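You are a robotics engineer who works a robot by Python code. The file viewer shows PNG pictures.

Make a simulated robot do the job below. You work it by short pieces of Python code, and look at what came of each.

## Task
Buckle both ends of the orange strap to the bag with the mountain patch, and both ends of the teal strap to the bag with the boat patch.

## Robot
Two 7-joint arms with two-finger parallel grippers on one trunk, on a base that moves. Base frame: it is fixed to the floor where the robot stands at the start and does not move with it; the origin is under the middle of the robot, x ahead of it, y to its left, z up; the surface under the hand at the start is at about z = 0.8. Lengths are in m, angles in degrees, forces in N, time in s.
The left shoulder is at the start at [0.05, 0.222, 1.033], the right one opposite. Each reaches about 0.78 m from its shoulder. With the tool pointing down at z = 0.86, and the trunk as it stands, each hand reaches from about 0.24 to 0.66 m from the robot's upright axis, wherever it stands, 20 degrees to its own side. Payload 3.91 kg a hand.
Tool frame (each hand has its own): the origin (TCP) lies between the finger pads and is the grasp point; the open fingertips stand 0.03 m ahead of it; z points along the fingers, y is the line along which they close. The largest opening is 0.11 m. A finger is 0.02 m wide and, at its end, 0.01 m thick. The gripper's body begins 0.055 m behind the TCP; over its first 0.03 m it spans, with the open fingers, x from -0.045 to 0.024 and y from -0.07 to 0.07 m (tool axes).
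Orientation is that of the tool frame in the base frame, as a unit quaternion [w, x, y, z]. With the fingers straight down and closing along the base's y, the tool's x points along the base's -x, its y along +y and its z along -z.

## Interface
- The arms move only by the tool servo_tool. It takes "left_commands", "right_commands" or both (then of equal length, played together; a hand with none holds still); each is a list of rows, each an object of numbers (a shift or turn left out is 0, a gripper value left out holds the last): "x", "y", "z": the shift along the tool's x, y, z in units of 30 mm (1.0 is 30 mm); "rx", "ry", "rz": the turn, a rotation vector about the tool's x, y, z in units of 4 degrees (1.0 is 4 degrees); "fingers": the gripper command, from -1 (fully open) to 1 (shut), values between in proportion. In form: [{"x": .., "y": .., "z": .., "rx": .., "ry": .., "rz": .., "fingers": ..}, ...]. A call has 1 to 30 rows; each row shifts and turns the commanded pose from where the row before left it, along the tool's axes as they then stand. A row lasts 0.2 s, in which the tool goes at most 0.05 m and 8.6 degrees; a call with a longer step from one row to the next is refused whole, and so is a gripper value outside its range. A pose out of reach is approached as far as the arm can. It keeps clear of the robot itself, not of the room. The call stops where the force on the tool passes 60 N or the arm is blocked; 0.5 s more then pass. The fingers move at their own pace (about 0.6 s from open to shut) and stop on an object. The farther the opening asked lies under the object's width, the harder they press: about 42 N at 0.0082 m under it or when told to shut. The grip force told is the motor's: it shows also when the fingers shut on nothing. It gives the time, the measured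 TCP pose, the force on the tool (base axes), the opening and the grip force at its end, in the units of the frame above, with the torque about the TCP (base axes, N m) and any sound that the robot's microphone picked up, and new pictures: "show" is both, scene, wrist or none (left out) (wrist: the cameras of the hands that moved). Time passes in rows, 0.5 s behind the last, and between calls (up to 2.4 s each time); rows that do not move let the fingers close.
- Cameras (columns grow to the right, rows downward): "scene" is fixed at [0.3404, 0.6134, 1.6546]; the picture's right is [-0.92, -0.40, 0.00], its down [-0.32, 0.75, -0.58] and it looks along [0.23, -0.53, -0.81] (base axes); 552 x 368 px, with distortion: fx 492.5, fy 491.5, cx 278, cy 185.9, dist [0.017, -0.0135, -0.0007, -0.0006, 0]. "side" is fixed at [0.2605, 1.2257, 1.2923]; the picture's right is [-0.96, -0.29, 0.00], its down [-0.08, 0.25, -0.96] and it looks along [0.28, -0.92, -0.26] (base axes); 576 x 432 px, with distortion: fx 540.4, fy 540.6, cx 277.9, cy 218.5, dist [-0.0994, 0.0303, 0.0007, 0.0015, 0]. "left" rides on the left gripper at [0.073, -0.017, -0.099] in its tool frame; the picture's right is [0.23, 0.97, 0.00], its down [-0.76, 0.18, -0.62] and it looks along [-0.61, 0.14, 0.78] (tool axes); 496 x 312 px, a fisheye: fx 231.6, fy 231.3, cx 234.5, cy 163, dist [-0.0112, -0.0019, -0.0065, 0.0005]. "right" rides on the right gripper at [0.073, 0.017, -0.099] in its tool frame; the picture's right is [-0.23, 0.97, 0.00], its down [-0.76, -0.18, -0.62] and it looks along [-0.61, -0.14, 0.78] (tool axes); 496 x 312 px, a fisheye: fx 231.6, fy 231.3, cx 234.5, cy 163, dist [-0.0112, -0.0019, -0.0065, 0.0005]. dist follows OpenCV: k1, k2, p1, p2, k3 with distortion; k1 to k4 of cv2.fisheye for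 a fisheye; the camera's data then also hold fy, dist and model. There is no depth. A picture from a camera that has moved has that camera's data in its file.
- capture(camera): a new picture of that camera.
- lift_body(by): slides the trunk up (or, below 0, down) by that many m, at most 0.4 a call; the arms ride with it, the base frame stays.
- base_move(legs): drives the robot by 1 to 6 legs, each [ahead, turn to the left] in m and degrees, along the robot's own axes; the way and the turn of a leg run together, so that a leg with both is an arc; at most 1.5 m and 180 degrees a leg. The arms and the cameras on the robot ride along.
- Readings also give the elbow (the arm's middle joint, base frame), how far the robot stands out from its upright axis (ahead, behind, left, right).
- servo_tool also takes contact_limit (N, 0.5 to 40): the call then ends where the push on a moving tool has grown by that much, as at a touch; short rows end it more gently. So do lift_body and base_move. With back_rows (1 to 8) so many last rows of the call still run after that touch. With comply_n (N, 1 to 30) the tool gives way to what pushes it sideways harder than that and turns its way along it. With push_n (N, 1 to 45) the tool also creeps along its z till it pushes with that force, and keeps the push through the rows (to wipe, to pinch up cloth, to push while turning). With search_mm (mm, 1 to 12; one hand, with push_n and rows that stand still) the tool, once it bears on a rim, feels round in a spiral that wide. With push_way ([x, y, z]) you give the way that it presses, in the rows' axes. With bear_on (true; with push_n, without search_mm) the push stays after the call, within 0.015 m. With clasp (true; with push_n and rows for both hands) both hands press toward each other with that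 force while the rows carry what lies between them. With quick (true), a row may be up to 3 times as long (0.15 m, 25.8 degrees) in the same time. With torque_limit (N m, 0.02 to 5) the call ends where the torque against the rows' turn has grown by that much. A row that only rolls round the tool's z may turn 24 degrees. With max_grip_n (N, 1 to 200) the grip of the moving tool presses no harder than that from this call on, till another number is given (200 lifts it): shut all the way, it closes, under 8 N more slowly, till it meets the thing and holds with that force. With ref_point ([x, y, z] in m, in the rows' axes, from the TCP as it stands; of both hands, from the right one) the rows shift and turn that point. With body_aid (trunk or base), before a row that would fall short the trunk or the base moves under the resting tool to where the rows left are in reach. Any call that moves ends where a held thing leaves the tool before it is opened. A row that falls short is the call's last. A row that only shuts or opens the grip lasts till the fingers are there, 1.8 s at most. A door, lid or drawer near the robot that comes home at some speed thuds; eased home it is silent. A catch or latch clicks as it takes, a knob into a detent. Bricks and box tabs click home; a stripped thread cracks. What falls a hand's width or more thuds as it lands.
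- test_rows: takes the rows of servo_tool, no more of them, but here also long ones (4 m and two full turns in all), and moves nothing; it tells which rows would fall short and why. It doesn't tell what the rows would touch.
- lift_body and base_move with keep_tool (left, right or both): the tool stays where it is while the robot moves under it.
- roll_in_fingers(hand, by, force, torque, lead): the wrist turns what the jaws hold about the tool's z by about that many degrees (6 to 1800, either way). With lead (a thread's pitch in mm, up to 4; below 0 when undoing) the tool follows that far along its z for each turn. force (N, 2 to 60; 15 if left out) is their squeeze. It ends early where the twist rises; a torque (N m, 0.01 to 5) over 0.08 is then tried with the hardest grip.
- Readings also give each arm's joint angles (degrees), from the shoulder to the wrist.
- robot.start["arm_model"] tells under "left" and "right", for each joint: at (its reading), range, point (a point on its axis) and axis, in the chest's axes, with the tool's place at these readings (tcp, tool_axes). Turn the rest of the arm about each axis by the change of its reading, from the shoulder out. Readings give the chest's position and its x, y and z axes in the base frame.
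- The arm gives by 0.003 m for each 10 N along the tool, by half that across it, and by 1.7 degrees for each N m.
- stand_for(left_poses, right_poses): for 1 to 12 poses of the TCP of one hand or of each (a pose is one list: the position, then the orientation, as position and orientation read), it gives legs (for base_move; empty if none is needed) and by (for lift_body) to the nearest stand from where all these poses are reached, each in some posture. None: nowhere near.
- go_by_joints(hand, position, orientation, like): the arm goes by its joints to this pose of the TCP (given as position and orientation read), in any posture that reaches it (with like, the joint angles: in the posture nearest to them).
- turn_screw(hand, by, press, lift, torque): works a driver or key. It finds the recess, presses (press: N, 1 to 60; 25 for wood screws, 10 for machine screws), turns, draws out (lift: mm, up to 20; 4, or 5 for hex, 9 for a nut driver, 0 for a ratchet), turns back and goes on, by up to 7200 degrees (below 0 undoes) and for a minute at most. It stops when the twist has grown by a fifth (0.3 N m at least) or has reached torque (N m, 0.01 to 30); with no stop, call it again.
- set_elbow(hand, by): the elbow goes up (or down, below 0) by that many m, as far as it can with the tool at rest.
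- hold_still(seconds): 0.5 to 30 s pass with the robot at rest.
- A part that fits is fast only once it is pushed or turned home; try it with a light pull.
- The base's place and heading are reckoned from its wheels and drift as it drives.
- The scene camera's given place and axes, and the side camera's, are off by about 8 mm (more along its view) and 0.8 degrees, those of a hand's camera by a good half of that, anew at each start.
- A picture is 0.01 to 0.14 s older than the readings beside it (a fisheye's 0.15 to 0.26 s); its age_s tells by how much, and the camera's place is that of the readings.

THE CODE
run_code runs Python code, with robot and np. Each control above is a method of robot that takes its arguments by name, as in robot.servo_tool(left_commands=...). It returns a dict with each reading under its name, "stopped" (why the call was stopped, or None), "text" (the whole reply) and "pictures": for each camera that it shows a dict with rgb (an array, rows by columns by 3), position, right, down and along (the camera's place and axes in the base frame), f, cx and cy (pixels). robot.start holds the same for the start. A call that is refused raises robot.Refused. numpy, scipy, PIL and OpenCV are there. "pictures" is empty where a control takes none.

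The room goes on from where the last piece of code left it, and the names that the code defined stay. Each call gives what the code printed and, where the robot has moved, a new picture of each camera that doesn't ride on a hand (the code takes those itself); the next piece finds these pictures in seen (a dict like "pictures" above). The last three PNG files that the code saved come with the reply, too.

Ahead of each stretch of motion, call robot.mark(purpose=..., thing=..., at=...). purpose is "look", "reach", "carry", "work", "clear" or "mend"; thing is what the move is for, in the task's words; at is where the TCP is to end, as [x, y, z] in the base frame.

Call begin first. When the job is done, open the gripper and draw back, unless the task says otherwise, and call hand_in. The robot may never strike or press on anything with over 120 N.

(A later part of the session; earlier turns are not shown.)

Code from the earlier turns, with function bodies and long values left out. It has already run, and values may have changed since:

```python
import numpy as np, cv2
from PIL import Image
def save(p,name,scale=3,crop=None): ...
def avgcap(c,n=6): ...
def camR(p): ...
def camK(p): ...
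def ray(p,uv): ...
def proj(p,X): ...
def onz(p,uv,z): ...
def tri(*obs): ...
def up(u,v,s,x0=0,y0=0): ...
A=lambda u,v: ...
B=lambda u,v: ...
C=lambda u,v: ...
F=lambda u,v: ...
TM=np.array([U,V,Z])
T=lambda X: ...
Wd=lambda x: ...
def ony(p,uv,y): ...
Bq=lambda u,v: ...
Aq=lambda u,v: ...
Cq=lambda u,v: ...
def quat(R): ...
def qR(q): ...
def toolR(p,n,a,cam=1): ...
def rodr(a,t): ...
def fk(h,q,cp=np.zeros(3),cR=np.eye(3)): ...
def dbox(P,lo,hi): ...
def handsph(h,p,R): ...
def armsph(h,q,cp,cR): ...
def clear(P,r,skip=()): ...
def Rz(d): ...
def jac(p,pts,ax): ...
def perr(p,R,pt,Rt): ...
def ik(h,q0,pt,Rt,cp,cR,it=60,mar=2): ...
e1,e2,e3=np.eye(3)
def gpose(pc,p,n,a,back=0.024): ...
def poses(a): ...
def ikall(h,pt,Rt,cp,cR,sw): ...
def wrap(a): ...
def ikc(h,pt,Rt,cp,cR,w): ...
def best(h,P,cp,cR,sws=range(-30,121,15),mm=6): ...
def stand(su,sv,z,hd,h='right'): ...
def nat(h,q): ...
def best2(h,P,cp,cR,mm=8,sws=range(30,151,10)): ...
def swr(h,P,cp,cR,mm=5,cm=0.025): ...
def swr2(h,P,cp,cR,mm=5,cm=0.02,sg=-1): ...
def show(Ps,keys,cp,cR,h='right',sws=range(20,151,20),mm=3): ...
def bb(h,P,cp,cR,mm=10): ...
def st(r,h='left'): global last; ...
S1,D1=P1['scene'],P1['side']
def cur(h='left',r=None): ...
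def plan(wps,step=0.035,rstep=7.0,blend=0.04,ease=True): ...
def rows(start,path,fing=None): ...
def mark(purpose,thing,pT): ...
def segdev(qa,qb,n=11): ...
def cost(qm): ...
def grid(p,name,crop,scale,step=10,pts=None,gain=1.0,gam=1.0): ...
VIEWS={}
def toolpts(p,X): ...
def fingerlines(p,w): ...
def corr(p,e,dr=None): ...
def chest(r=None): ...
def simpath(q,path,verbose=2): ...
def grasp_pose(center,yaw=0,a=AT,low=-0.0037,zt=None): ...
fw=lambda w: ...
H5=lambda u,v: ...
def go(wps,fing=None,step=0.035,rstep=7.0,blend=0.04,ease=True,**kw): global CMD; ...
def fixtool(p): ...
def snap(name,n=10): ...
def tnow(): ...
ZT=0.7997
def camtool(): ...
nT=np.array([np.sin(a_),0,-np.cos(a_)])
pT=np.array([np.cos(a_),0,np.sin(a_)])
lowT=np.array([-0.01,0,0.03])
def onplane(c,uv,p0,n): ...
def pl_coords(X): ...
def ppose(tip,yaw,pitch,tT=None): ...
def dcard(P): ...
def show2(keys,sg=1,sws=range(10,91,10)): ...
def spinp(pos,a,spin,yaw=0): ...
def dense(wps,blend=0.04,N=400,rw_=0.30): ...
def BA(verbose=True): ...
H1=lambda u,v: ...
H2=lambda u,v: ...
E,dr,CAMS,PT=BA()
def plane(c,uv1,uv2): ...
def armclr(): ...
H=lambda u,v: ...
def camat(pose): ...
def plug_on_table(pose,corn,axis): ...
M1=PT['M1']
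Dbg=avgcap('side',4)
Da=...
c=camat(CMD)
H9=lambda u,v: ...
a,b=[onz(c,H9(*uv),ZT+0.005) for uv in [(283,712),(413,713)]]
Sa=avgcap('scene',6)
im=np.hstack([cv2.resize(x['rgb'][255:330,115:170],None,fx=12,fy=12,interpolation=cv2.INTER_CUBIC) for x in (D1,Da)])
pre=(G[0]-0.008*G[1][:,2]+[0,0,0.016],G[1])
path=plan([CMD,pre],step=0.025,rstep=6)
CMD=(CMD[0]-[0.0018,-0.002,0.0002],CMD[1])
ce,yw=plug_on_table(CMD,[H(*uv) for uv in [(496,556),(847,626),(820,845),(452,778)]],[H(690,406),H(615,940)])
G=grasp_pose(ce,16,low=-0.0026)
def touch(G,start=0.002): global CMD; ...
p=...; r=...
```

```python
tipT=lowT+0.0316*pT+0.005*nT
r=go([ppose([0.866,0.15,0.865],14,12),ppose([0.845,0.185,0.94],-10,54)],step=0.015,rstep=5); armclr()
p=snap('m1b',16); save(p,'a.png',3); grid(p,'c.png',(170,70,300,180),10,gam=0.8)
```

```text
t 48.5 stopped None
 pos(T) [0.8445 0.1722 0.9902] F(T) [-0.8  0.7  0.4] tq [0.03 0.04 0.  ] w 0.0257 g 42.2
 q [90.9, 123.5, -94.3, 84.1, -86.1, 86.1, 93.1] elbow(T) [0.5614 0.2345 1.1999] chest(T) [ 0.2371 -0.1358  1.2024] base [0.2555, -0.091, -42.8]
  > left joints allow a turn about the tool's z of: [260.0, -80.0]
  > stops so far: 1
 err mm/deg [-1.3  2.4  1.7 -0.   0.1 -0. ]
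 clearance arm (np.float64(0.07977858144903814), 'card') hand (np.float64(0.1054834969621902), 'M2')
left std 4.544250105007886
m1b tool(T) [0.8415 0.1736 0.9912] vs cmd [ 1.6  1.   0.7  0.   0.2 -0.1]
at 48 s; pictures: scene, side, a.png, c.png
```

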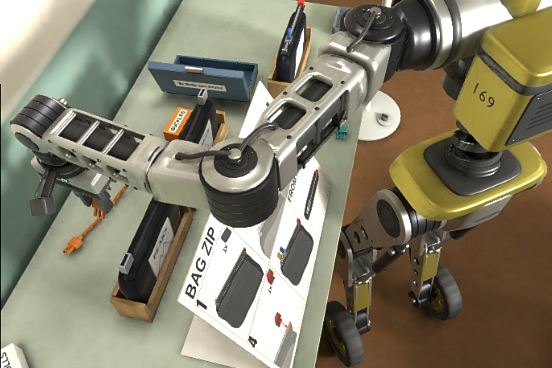

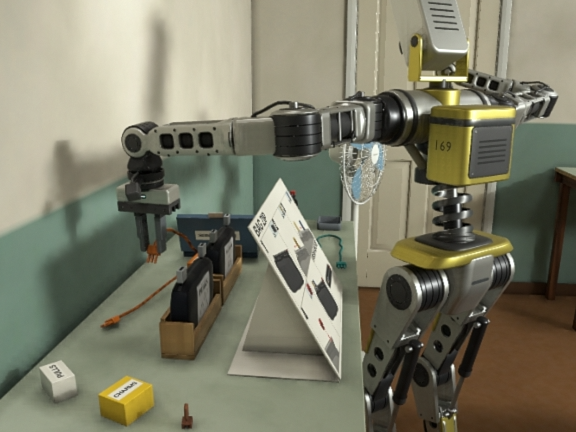

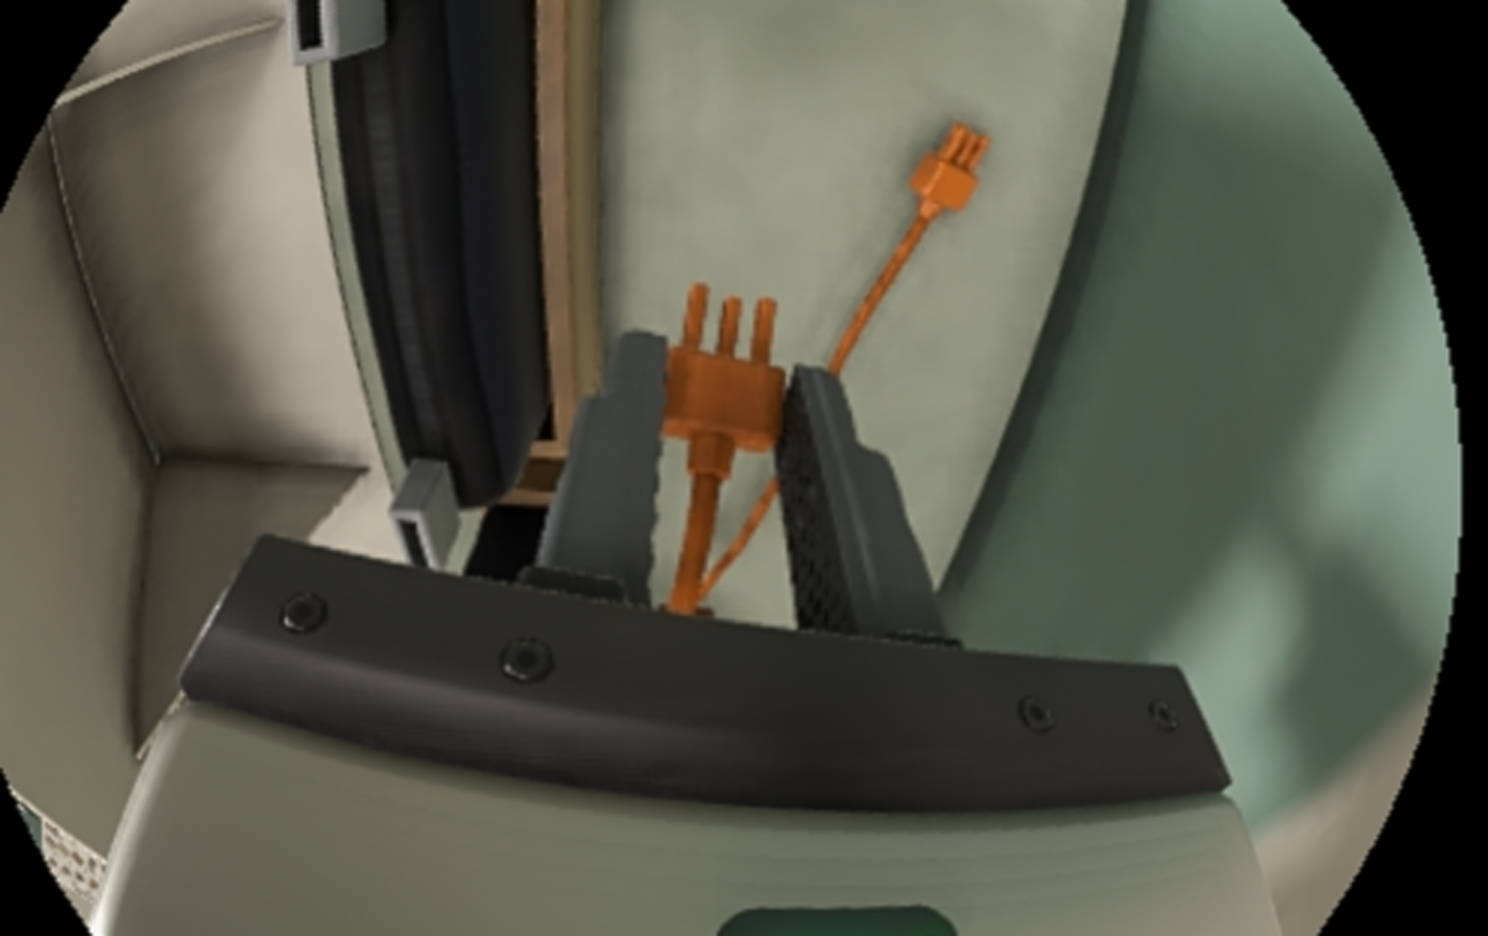

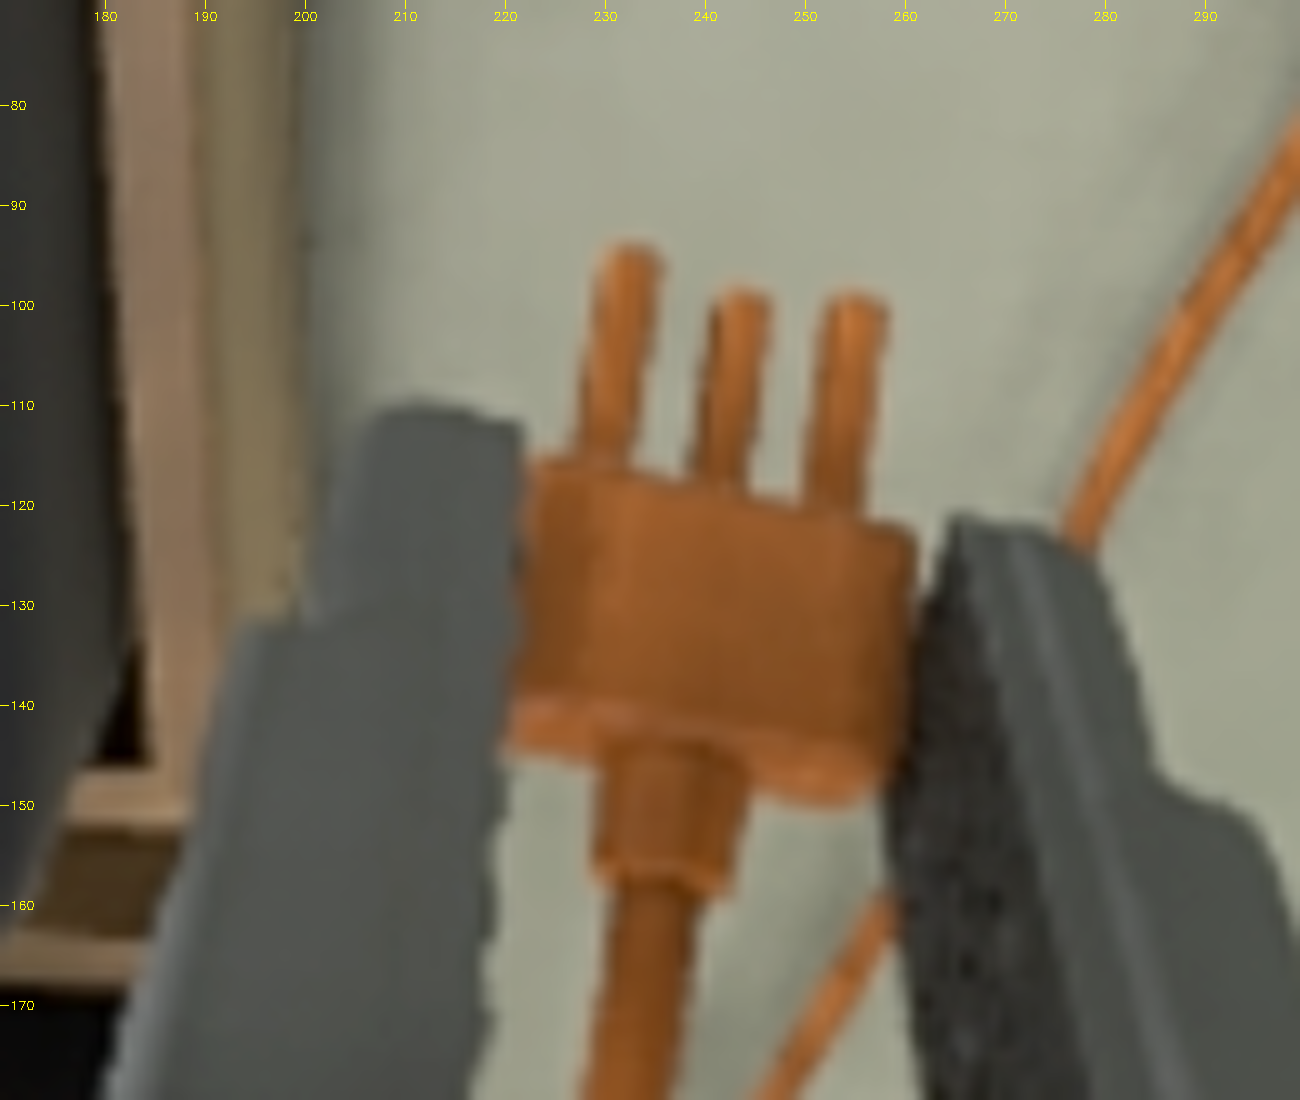

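```python
Da=avgcap('side',4); Sa=avgcap('scene',4)
grid(Da,'a.png',(80,180,260,350),7,step=20,gam=0.7); grid(Sa,'b.png',(20,90,200,290),6,step=20,gam=0.8)
grid(VIEWS['m1b'],'c.png',(285,30,345,90),14,gam=0.8)
```

```text
side std 0.603266161970384
scene std 0.6254555309768312
at 48 s; pictures: a.png, b.png, c.png
```

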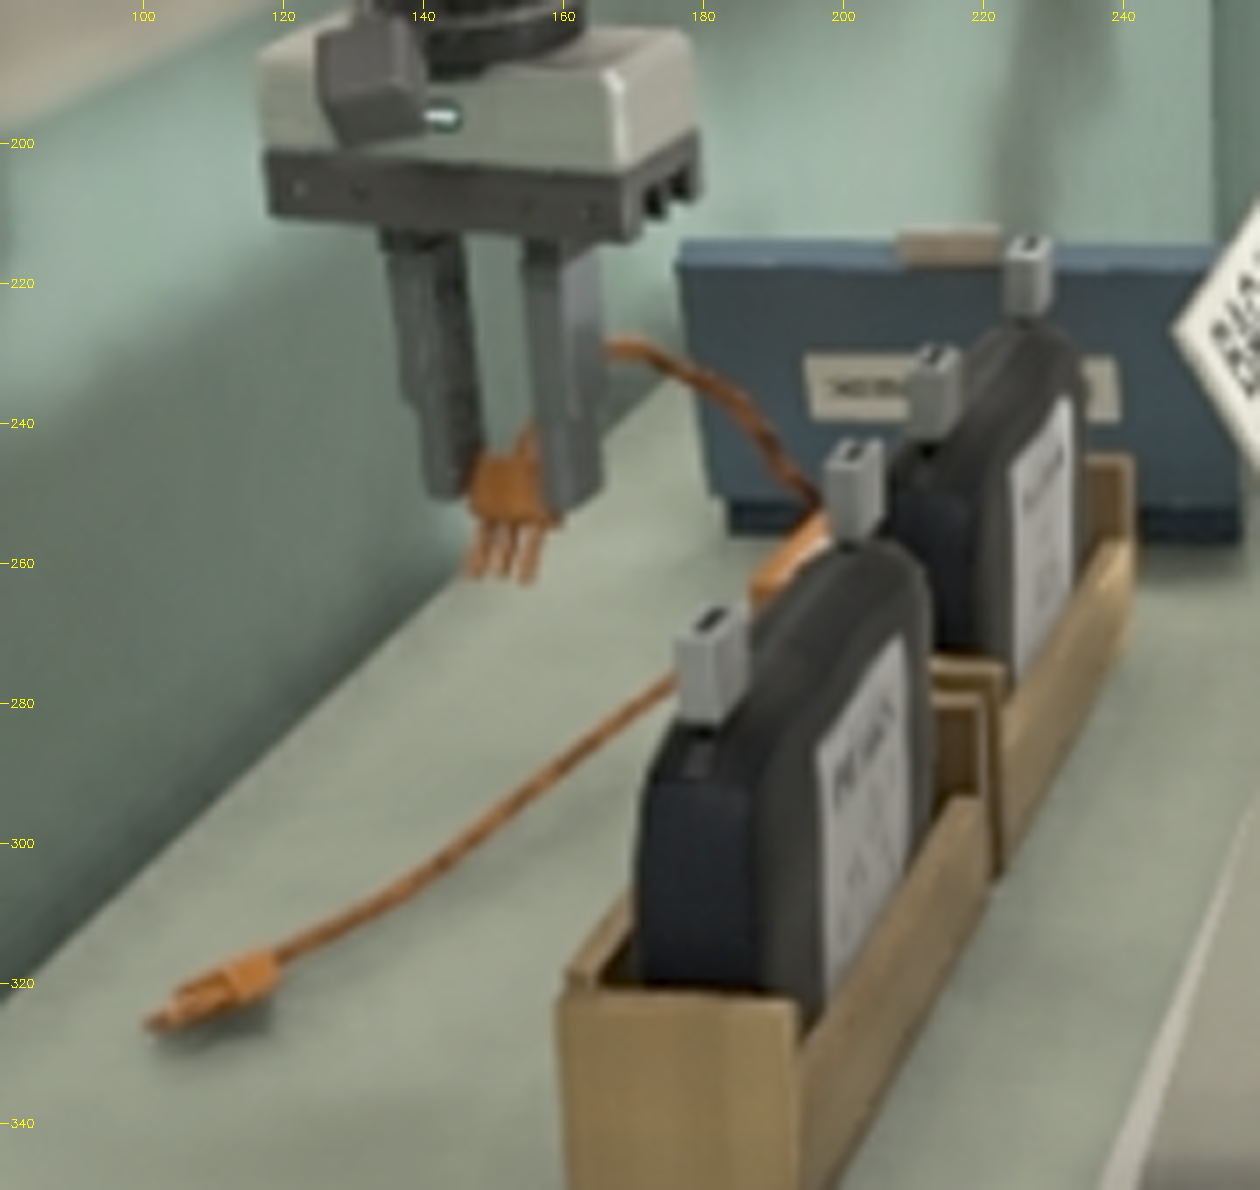

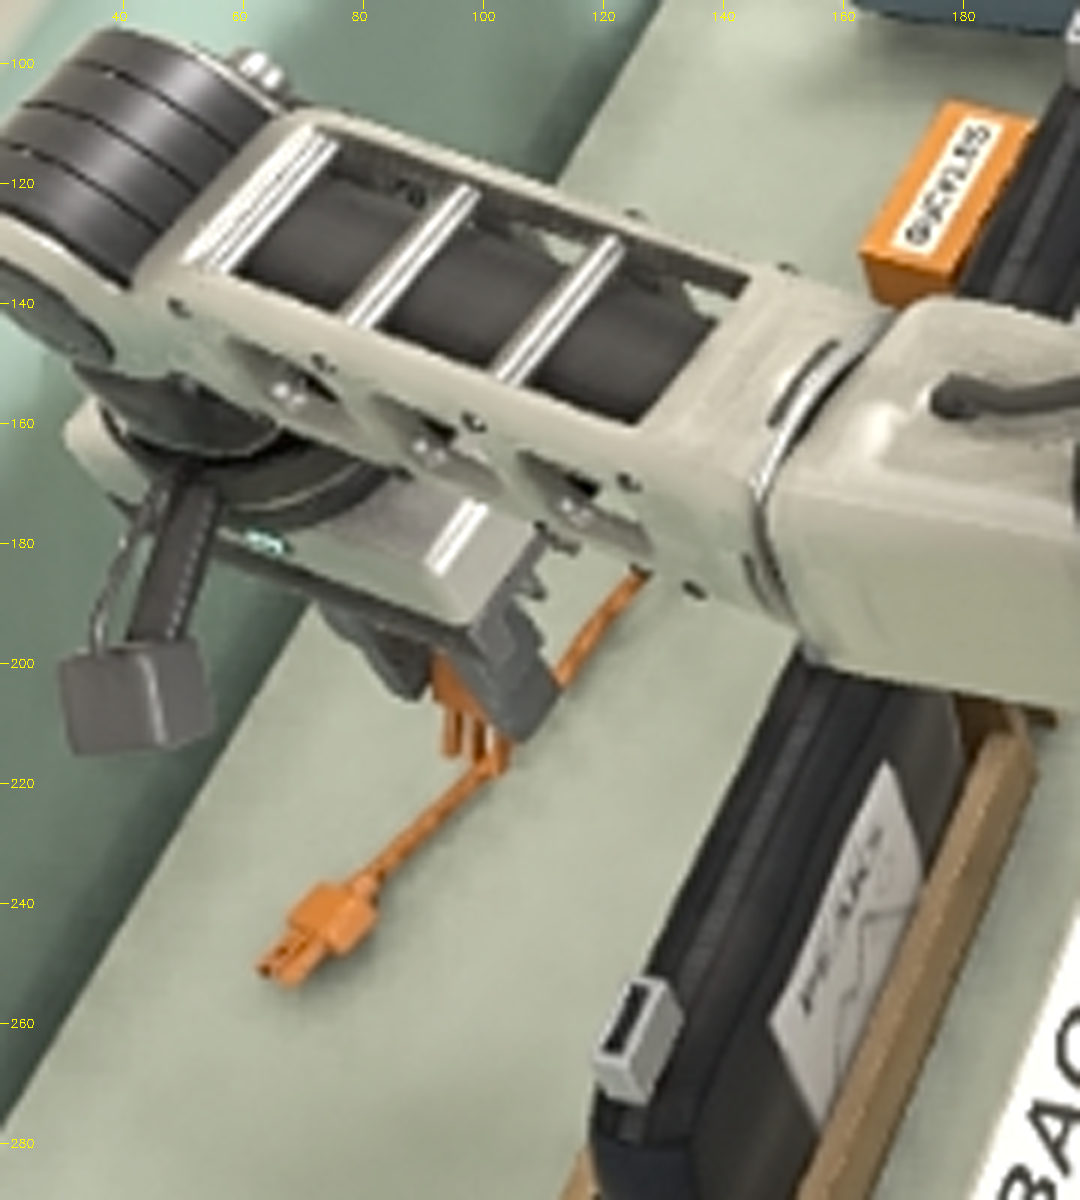

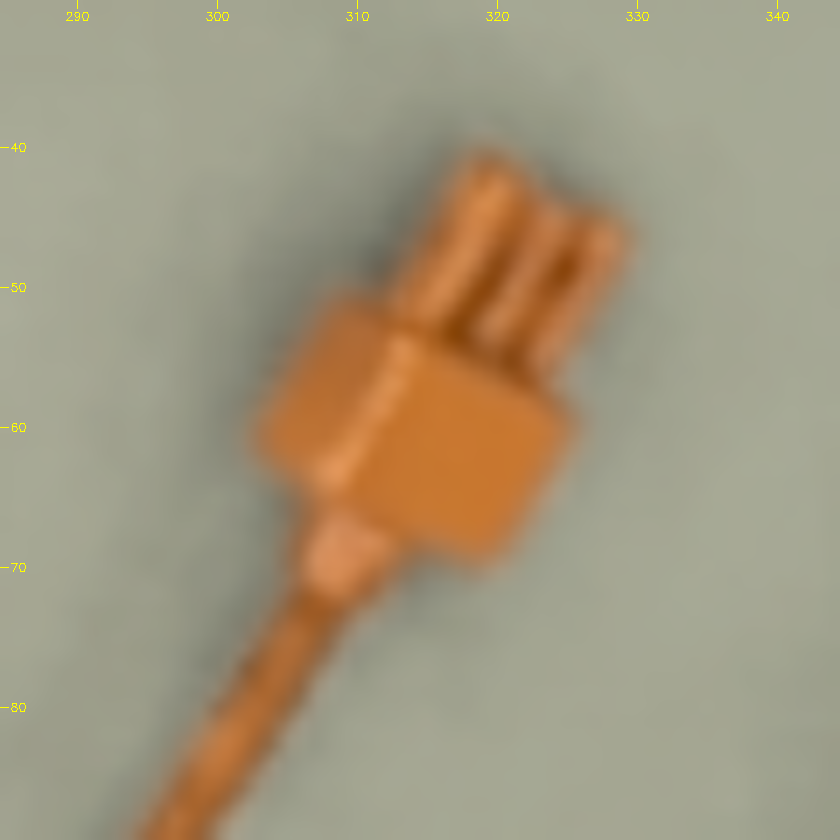

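```python
W=[ppose([0.80,0.235,0.988],-58,82),ppose([M1[0],M1[1],M1[2]+0.026],-90,90)]
path=plan([CMD]+W,step=0.02,rstep=6); print(len(path),robot.test_rows(left_commands=rows(CMD,path))['text'])
r=go(W,step=0.02,rstep=6); armclr()
p=snap('m1c',16); save(p,'a.png',3)
Da=avgcap('side',6); grid(Da,'b.png',(80,170,280,370),6,step=20,gam=0.7)
grid(p,'c.png',(200,30,290,160),9,gam=0.8)
```

```text
16 every row is in reach
t 52.1 stopped None
 pos(T) [0.7807 0.2595 1.032 ] F(T) [-0.9  0.1 -0.6] tq [ 0.06 -0.03  0.  ] w 0.0257 g 42.0
 q [44.7, 109.4, -88.3, 49.9, -60.0, 108.5, -13.8] elbow(T) [0.6389 0.1774 1.2671] chest(T) [ 0.2371 -0.1352  1.2087] base [0.2555, -0.0909, -42.8]
  > left joints allow a turn about the tool's z of: [160.0, -190.0]
  > stops so far: 1
 err mm/deg [-0.6  1.8  1.3 -0.3  0.2  0.3]
 clearance arm (np.float64(0.071865444720482), 'wall') hand (np.float64(0.07554644144831038), 'wall')
left std 4.498535288845206
m1c tool(T) [0.7802 0.259  1.0324] vs cmd [-0.   2.4  1.  -0.3  0.3  0.2]
side std 0.6921843941157442
at 53 s; pictures: scene, side, a.png, b.png, c.png
```

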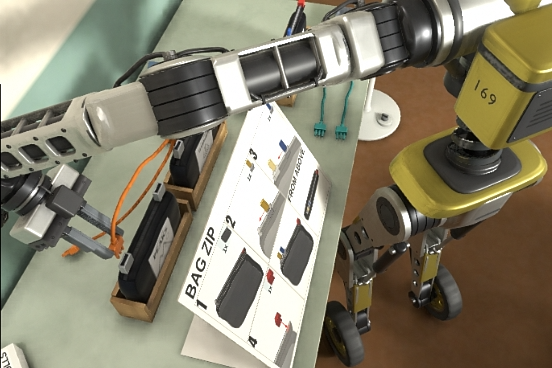

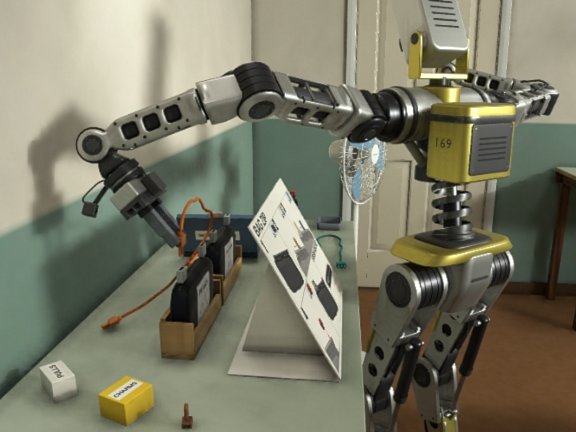

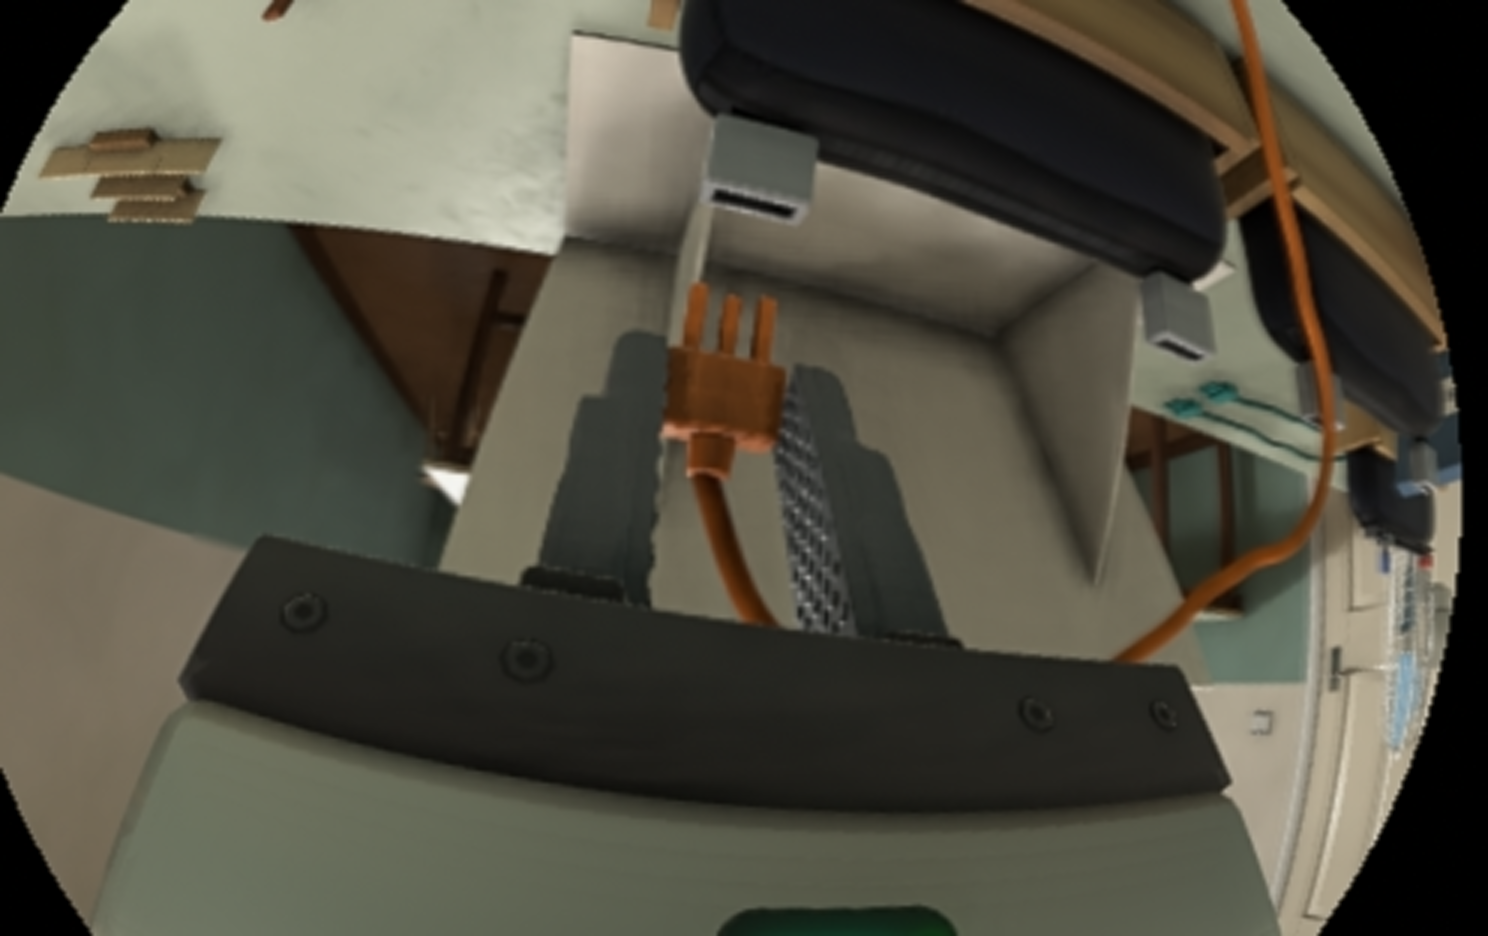

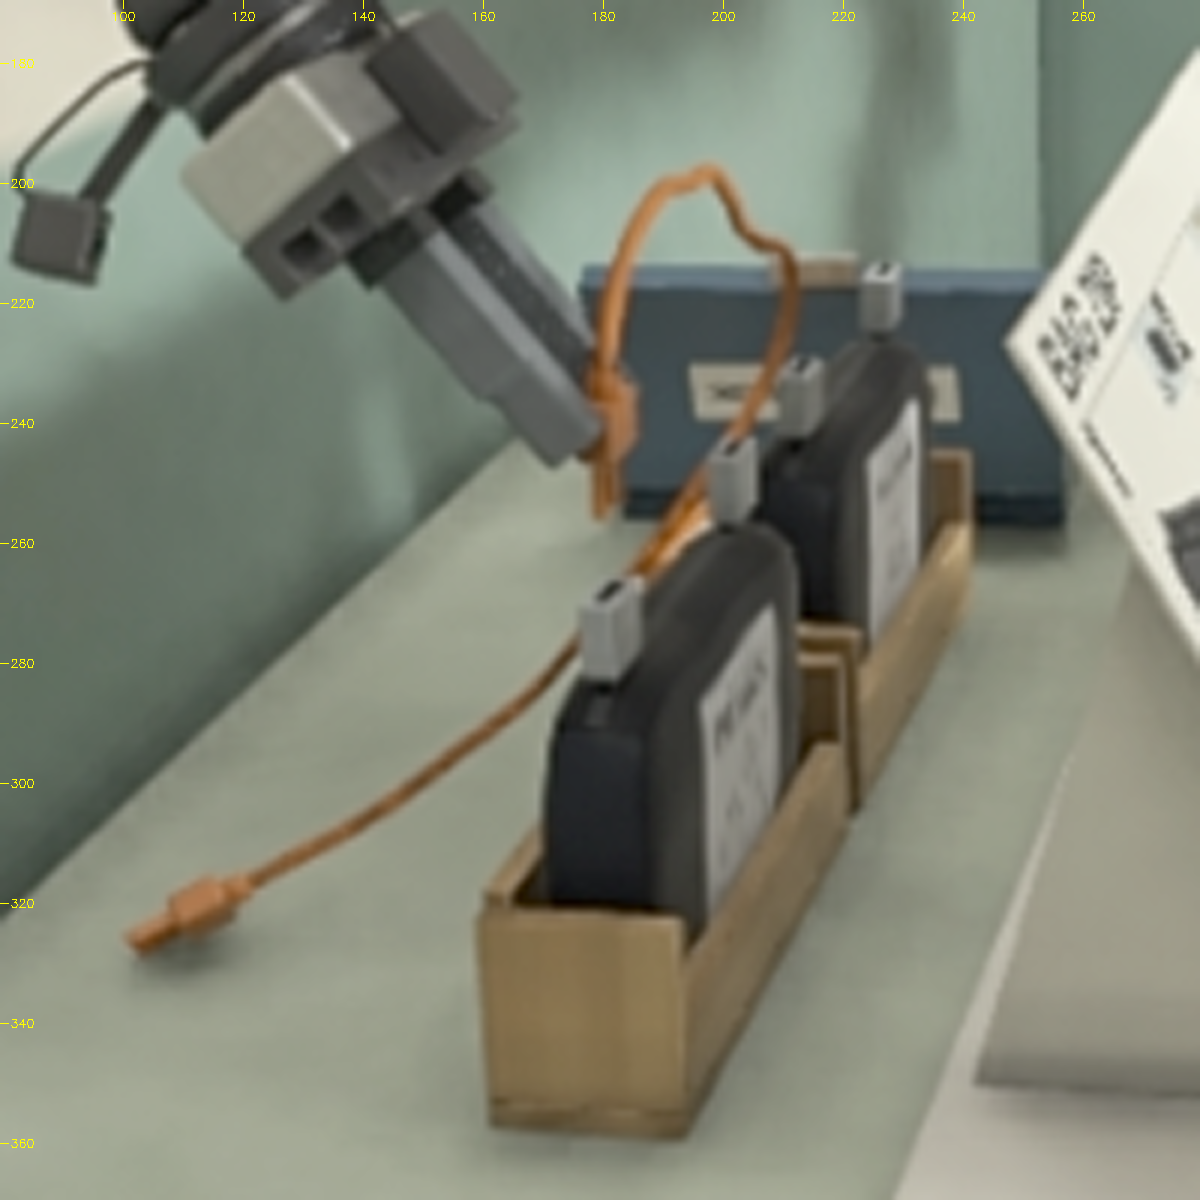

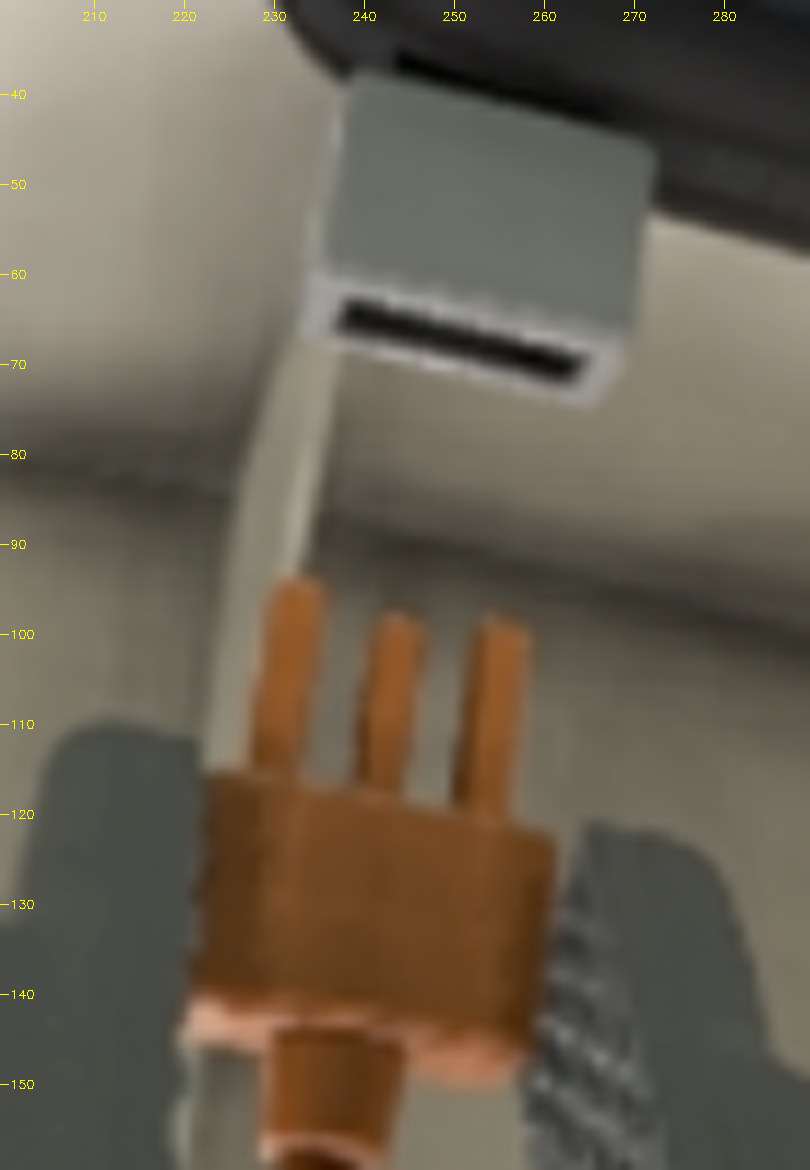

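```python
ct=camtool()
tips=[pl_coords(onplane(ct,H9(*uv),lowT+0.005*nT,nT)) for uv in [(301,577),(507,615)]]; print(np.round(tips,1))
tipT=lowT+np.mean(tips,0)[0]/1000*pT+0.005*nT+[0,np.mean(tips,0)[1]/1000,0]
def tableCam(c):
    q=dict(c); q['position']=T(c['position']); q['right'],q['down'],q['along']=(TM@camR(c)).T; return q
DT=tableCam(CAMS['D']); ST=tableCam(CAMS['S'])
tip=CMD[0]+CMD[1]@tipT; print('tip',tip,'in side',proj(DT,tip),'M1 in side',proj(DT,M1))
c=camat(CMD)
for z in (0.955,0.957,0.959): 
    cs=np.array([onz(c,H9(*uv),z) for uv in [(347,297),(590,350),(577,386),(333,332)]]); wv=cs[0]-cs[1]+cs[3]-cs[2]
    print(z,cs.mean(0),'len',np.linalg.norm(wv)/2,'wid',np.linalg.norm(cs[0]+cs[1]-cs[2]-cs[3])/2,'yaw',np.degrees(np.arctan2(wv[1],wv[0]))-90,'side px',proj(DT,cs.mean(0)))
grid(Da,'a.png',(168,228,196,288),20,step=5,gam=0.8)
```

```text
[[32.2 -8.5  5. ]
 [32.9  7.7  5. ]]
tip [0.7582 0.2618 0.9842] in side [[180.4673 255.3451]] M1 in side [[181.2801 268.4352]]
0.955 [0.753  0.2594 0.955 ] len 0.02128172502821619 wid 0.005544311418387472 yaw 1.8132425358721918 side px [[184.4992 270.3594]]
0.957 [0.7557 0.2598 0.957 ] len 0.02088702405799932 wid 0.005441483988133617 yaw 1.8132425358723339 side px [[182.9368 269.3346]]
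0.959 [0.7584 0.2603 0.959 ] len 0.02049232308778248 wid 0.005338656557879709 yaw 1.813242535872007 side px [[181.3729 268.3084]]
at 53 s; pictures: a.png
```

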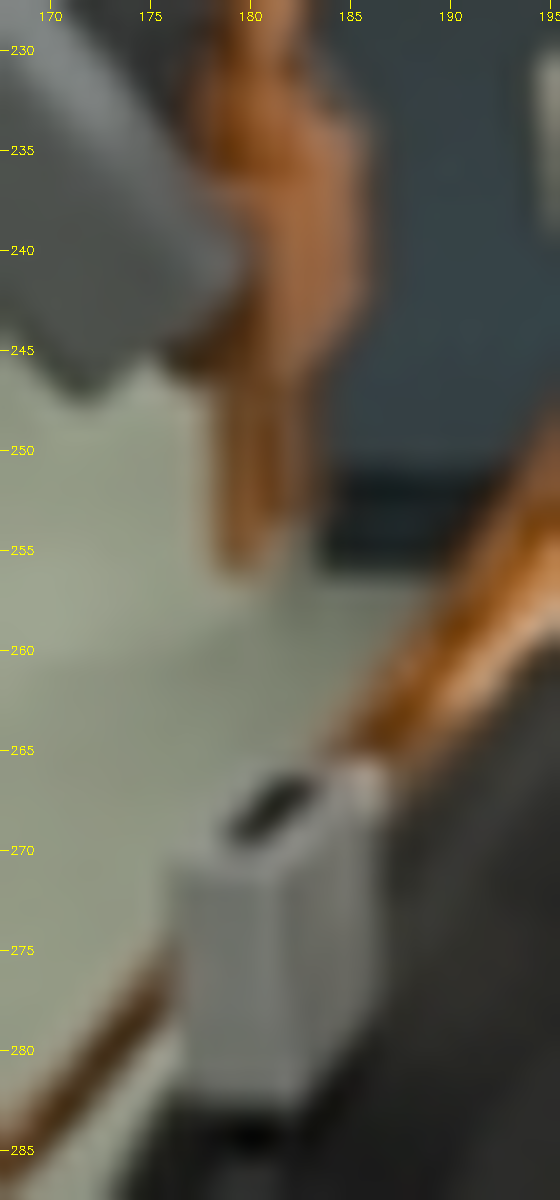

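```python
SL=np.array([0.7591,0.2606,0.9595])
r=go([ppose(SL+[0,0,0.002],-90,90)],step=0.008)
p=snap('m1d',16); grid(p,'c.png',(205,55,285,135),14,gam=0.8)
Da=avgcap('side',6); grid(Da,'a.png',(168,238,196,288),20,step=5,gam=0.8)
```

```text
t 56.5 stopped None
 pos(T) [0.781  0.2586 1.0109] F(T) [ 0.6 -0.   0.1] tq [0.03 0.02 0.01] w 0.0257 g 42.3
 q [45.4, 107.3, -92.3, 49.1, -58.0, 105.6, -14.0] elbow(T) [0.6464 0.1741 1.2549] chest(T) [ 0.2372 -0.1351  1.2087] base [0.2555, -0.0909, -42.8]
  > left joints allow a turn about the tool's z of: [160.0, -190.0]
  > stops so far: 1
 err mm/deg [ 0.1  1.6 -0.3 -0.2  0.2  0.1]
left std 4.0149878517244
m1d tool(T) [0.7806 0.2575 1.011 ] vs cmd [ 0.4  2.7 -0.4 -0.3  0.3  0.1]
side std 0.6978307271156817
at 57 s; pictures: scene, side, c.png, a.png
```

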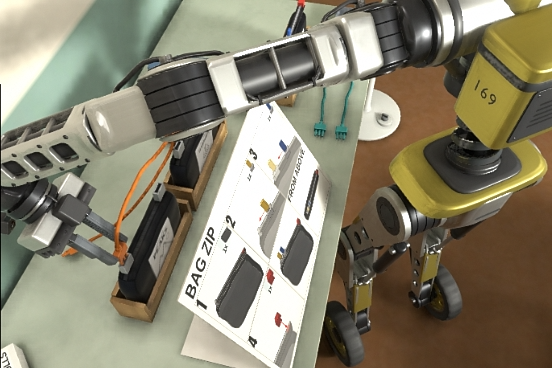

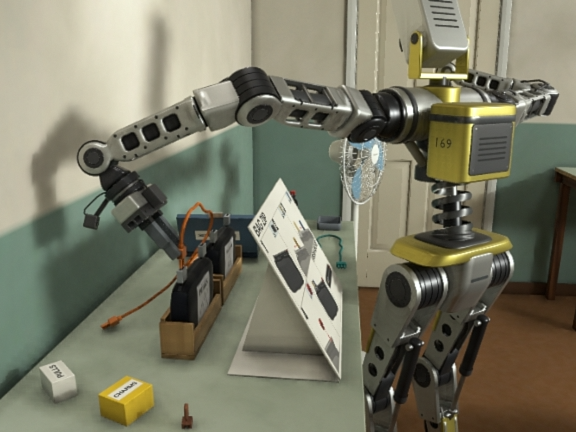

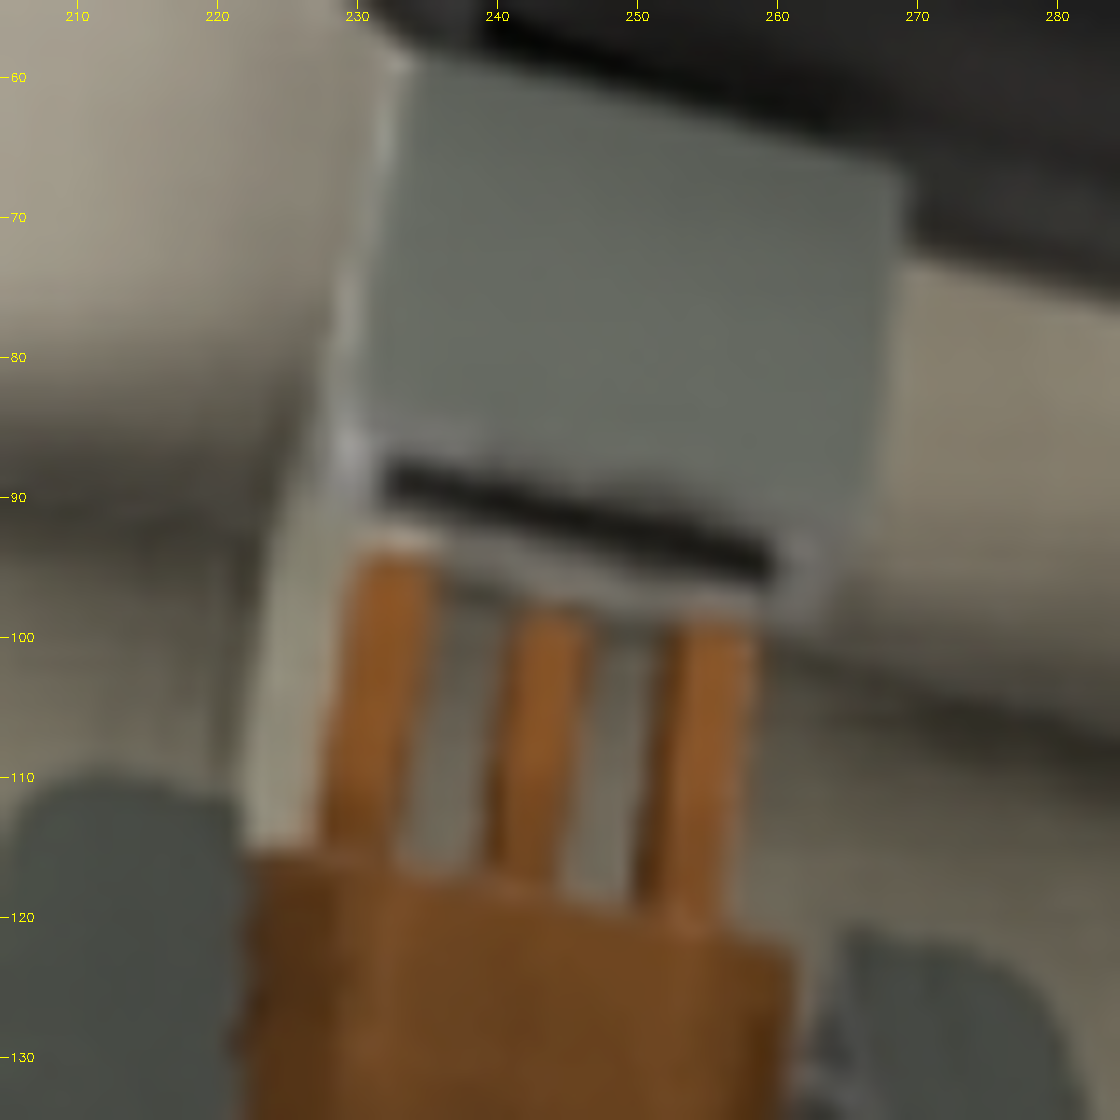

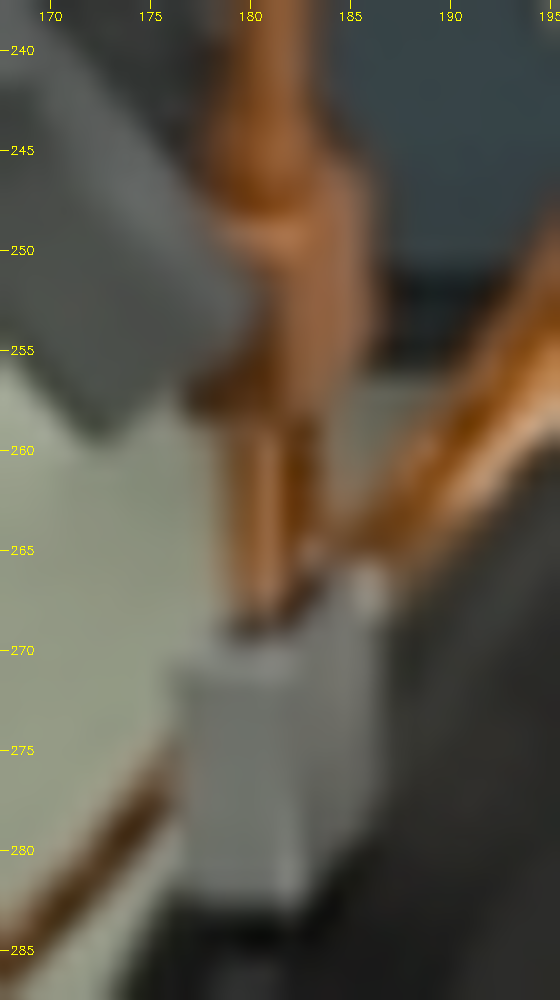

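```python
SL=SL+[0,-0.0005,0]
def press(SLp,d0,d1,lim,stp=0.0015):
    global CMD
    n=max(1,int(np.ceil((d1-d0)/stp))); path=[ppose(SLp-[0,0,d],YAWI,90) for d in np.linspace(d0,d1,n+1)[1:]]
    r=robot.servo_tool(left_commands=rows(CMD,path),contact_limit=lim); st(r)
    pz=T(r['left_position'])[2]; dep=ppose(SLp,YAWI,90)[0][2]-pz; print(' depth mm',dep*1000)
    CMD=ppose(SLp-[0,0,dep],YAWI,90) if r['stopped'] else path[-1]
    return r
YAWI=-90
mark('work','orange strap, first plug: push into the mountain bag\'s socket',ppose(SL-[0,0,0.018],-90,90)[0])
r=press(SL,-0.002,0.021,8)
p=snap('m1e',16); grid(p,'c.png',(205,65,285,165),12,gam=0.8)
Da=avgcap('side',6); grid(Da,'a.png',(168,238,196,288),20,step=5,gam=0.8)
```

```text
t 60.9 stopped stopped in row 15 (left hand): the force on the tool changed by as much as was asked; the commanded pose now lies on the row's line, as far along as the tool got
 pos(T) [0.7815 0.2572 0.9952] F(T) [-0.4 -0.3  1.2] tq [-0.03  0.02  0.  ] w 0.0257 g 41.8
 q [45.5, 105.3, -95.4, 47.4, -56.1, 103.7, -14.8] elbow(T) [0.6493 0.1696 1.2486] chest(T) [ 0.2371 -0.1353  1.2086] base [0.2555, -0.091, -42.8]
  > left joints allow a turn about the tool's z of: [160.0, -190.0]
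  > stops so far: 1
  > stopped in row 15 (left hand): the force on the tool changed by as much as was asked; the commanded pose now lies on the row's line, as far along as the tool got
 depth mm 13.43195242915407
left std 4.274356036171885
m1e tool(T) [0.7815 0.258  0.9942] vs cmd [-0.4  1.7  1.  -0.3  0.1  0. ]
side std 0.6640090308050784
at 61 s; pictures: scene, side, c.png, a.png
```

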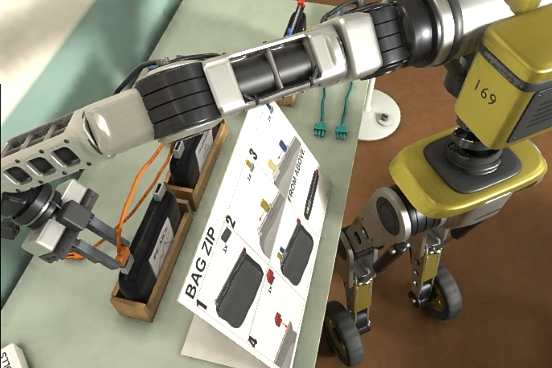

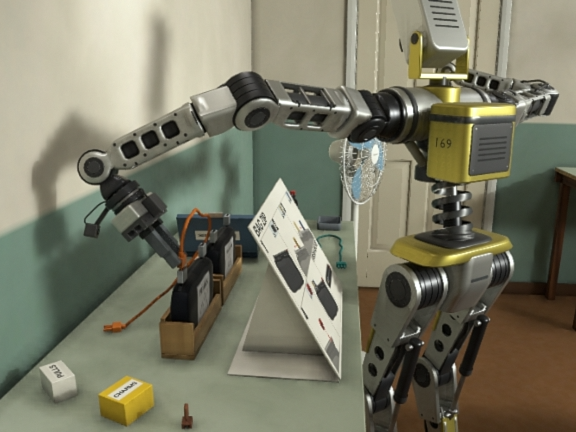

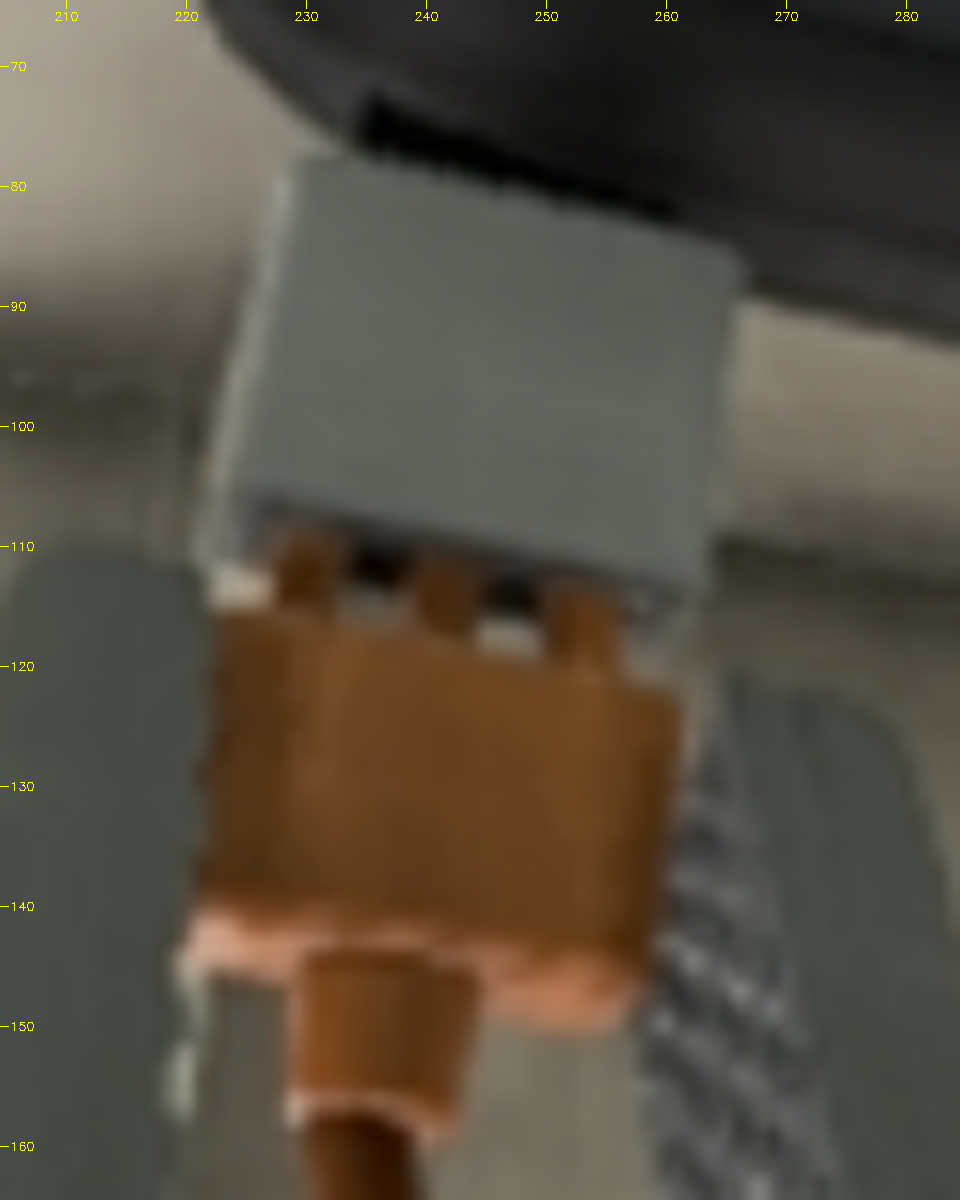

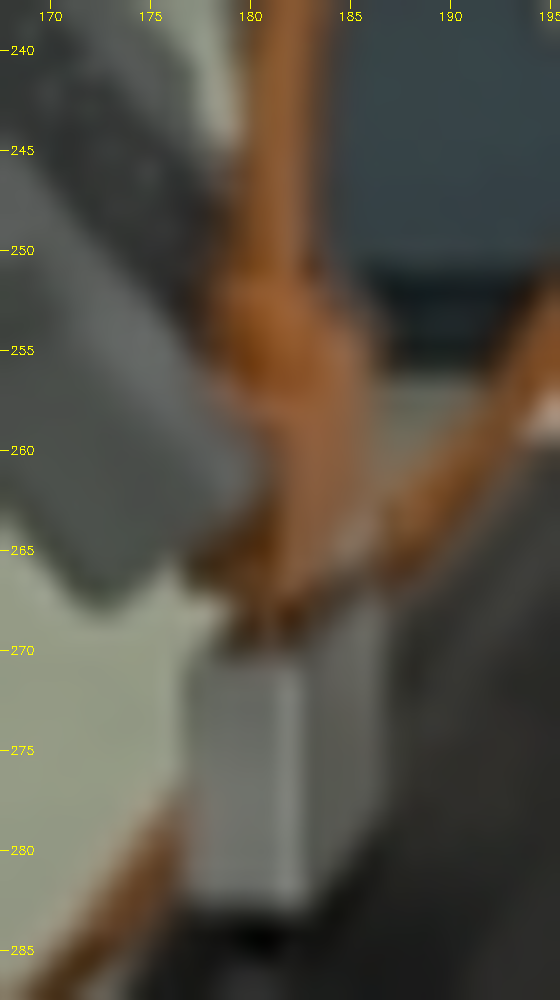

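```python
r=press(SL,0.0134,0.027,25,stp=0.0015)
p=snap('m1f',16); grid(p,'c.png',(205,65,285,165),12,gam=0.8)
Da=avgcap('side',6); grid(Da,'a.png',(168,238,196,288),20,step=5,gam=0.8)
```

```text
t 63.3 stopped None
 pos(T) [0.7814 0.2598 0.9893] F(T) [ 0.6 -1.9 18. ] tq [-0.07  0.28  0.03] w 0.0257 g 41.7
 q [45.4, 103.3, -97.3, 44.9, -54.9, 103.8, -15.8] elbow(T) [0.6564 0.1673 1.2404] chest(T) [ 0.2362 -0.1364  1.2093] base [0.2555, -0.091, -42.8]
  > left joints allow a turn about the tool's z of: [160.0, -190.0]
  > heard: snap
  > stops so far: 1
 depth mm 19.331952429154086
left std 3.326638640118391
m1f tool(T) [0.7808 0.2577 0.9885] vs cmd [ 0.3  1.9 -6.9 -0.4 -0.5 -0.4]
side std 0.6642247831469141
at 63 s; pictures: scene, side, c.png, a.png
```

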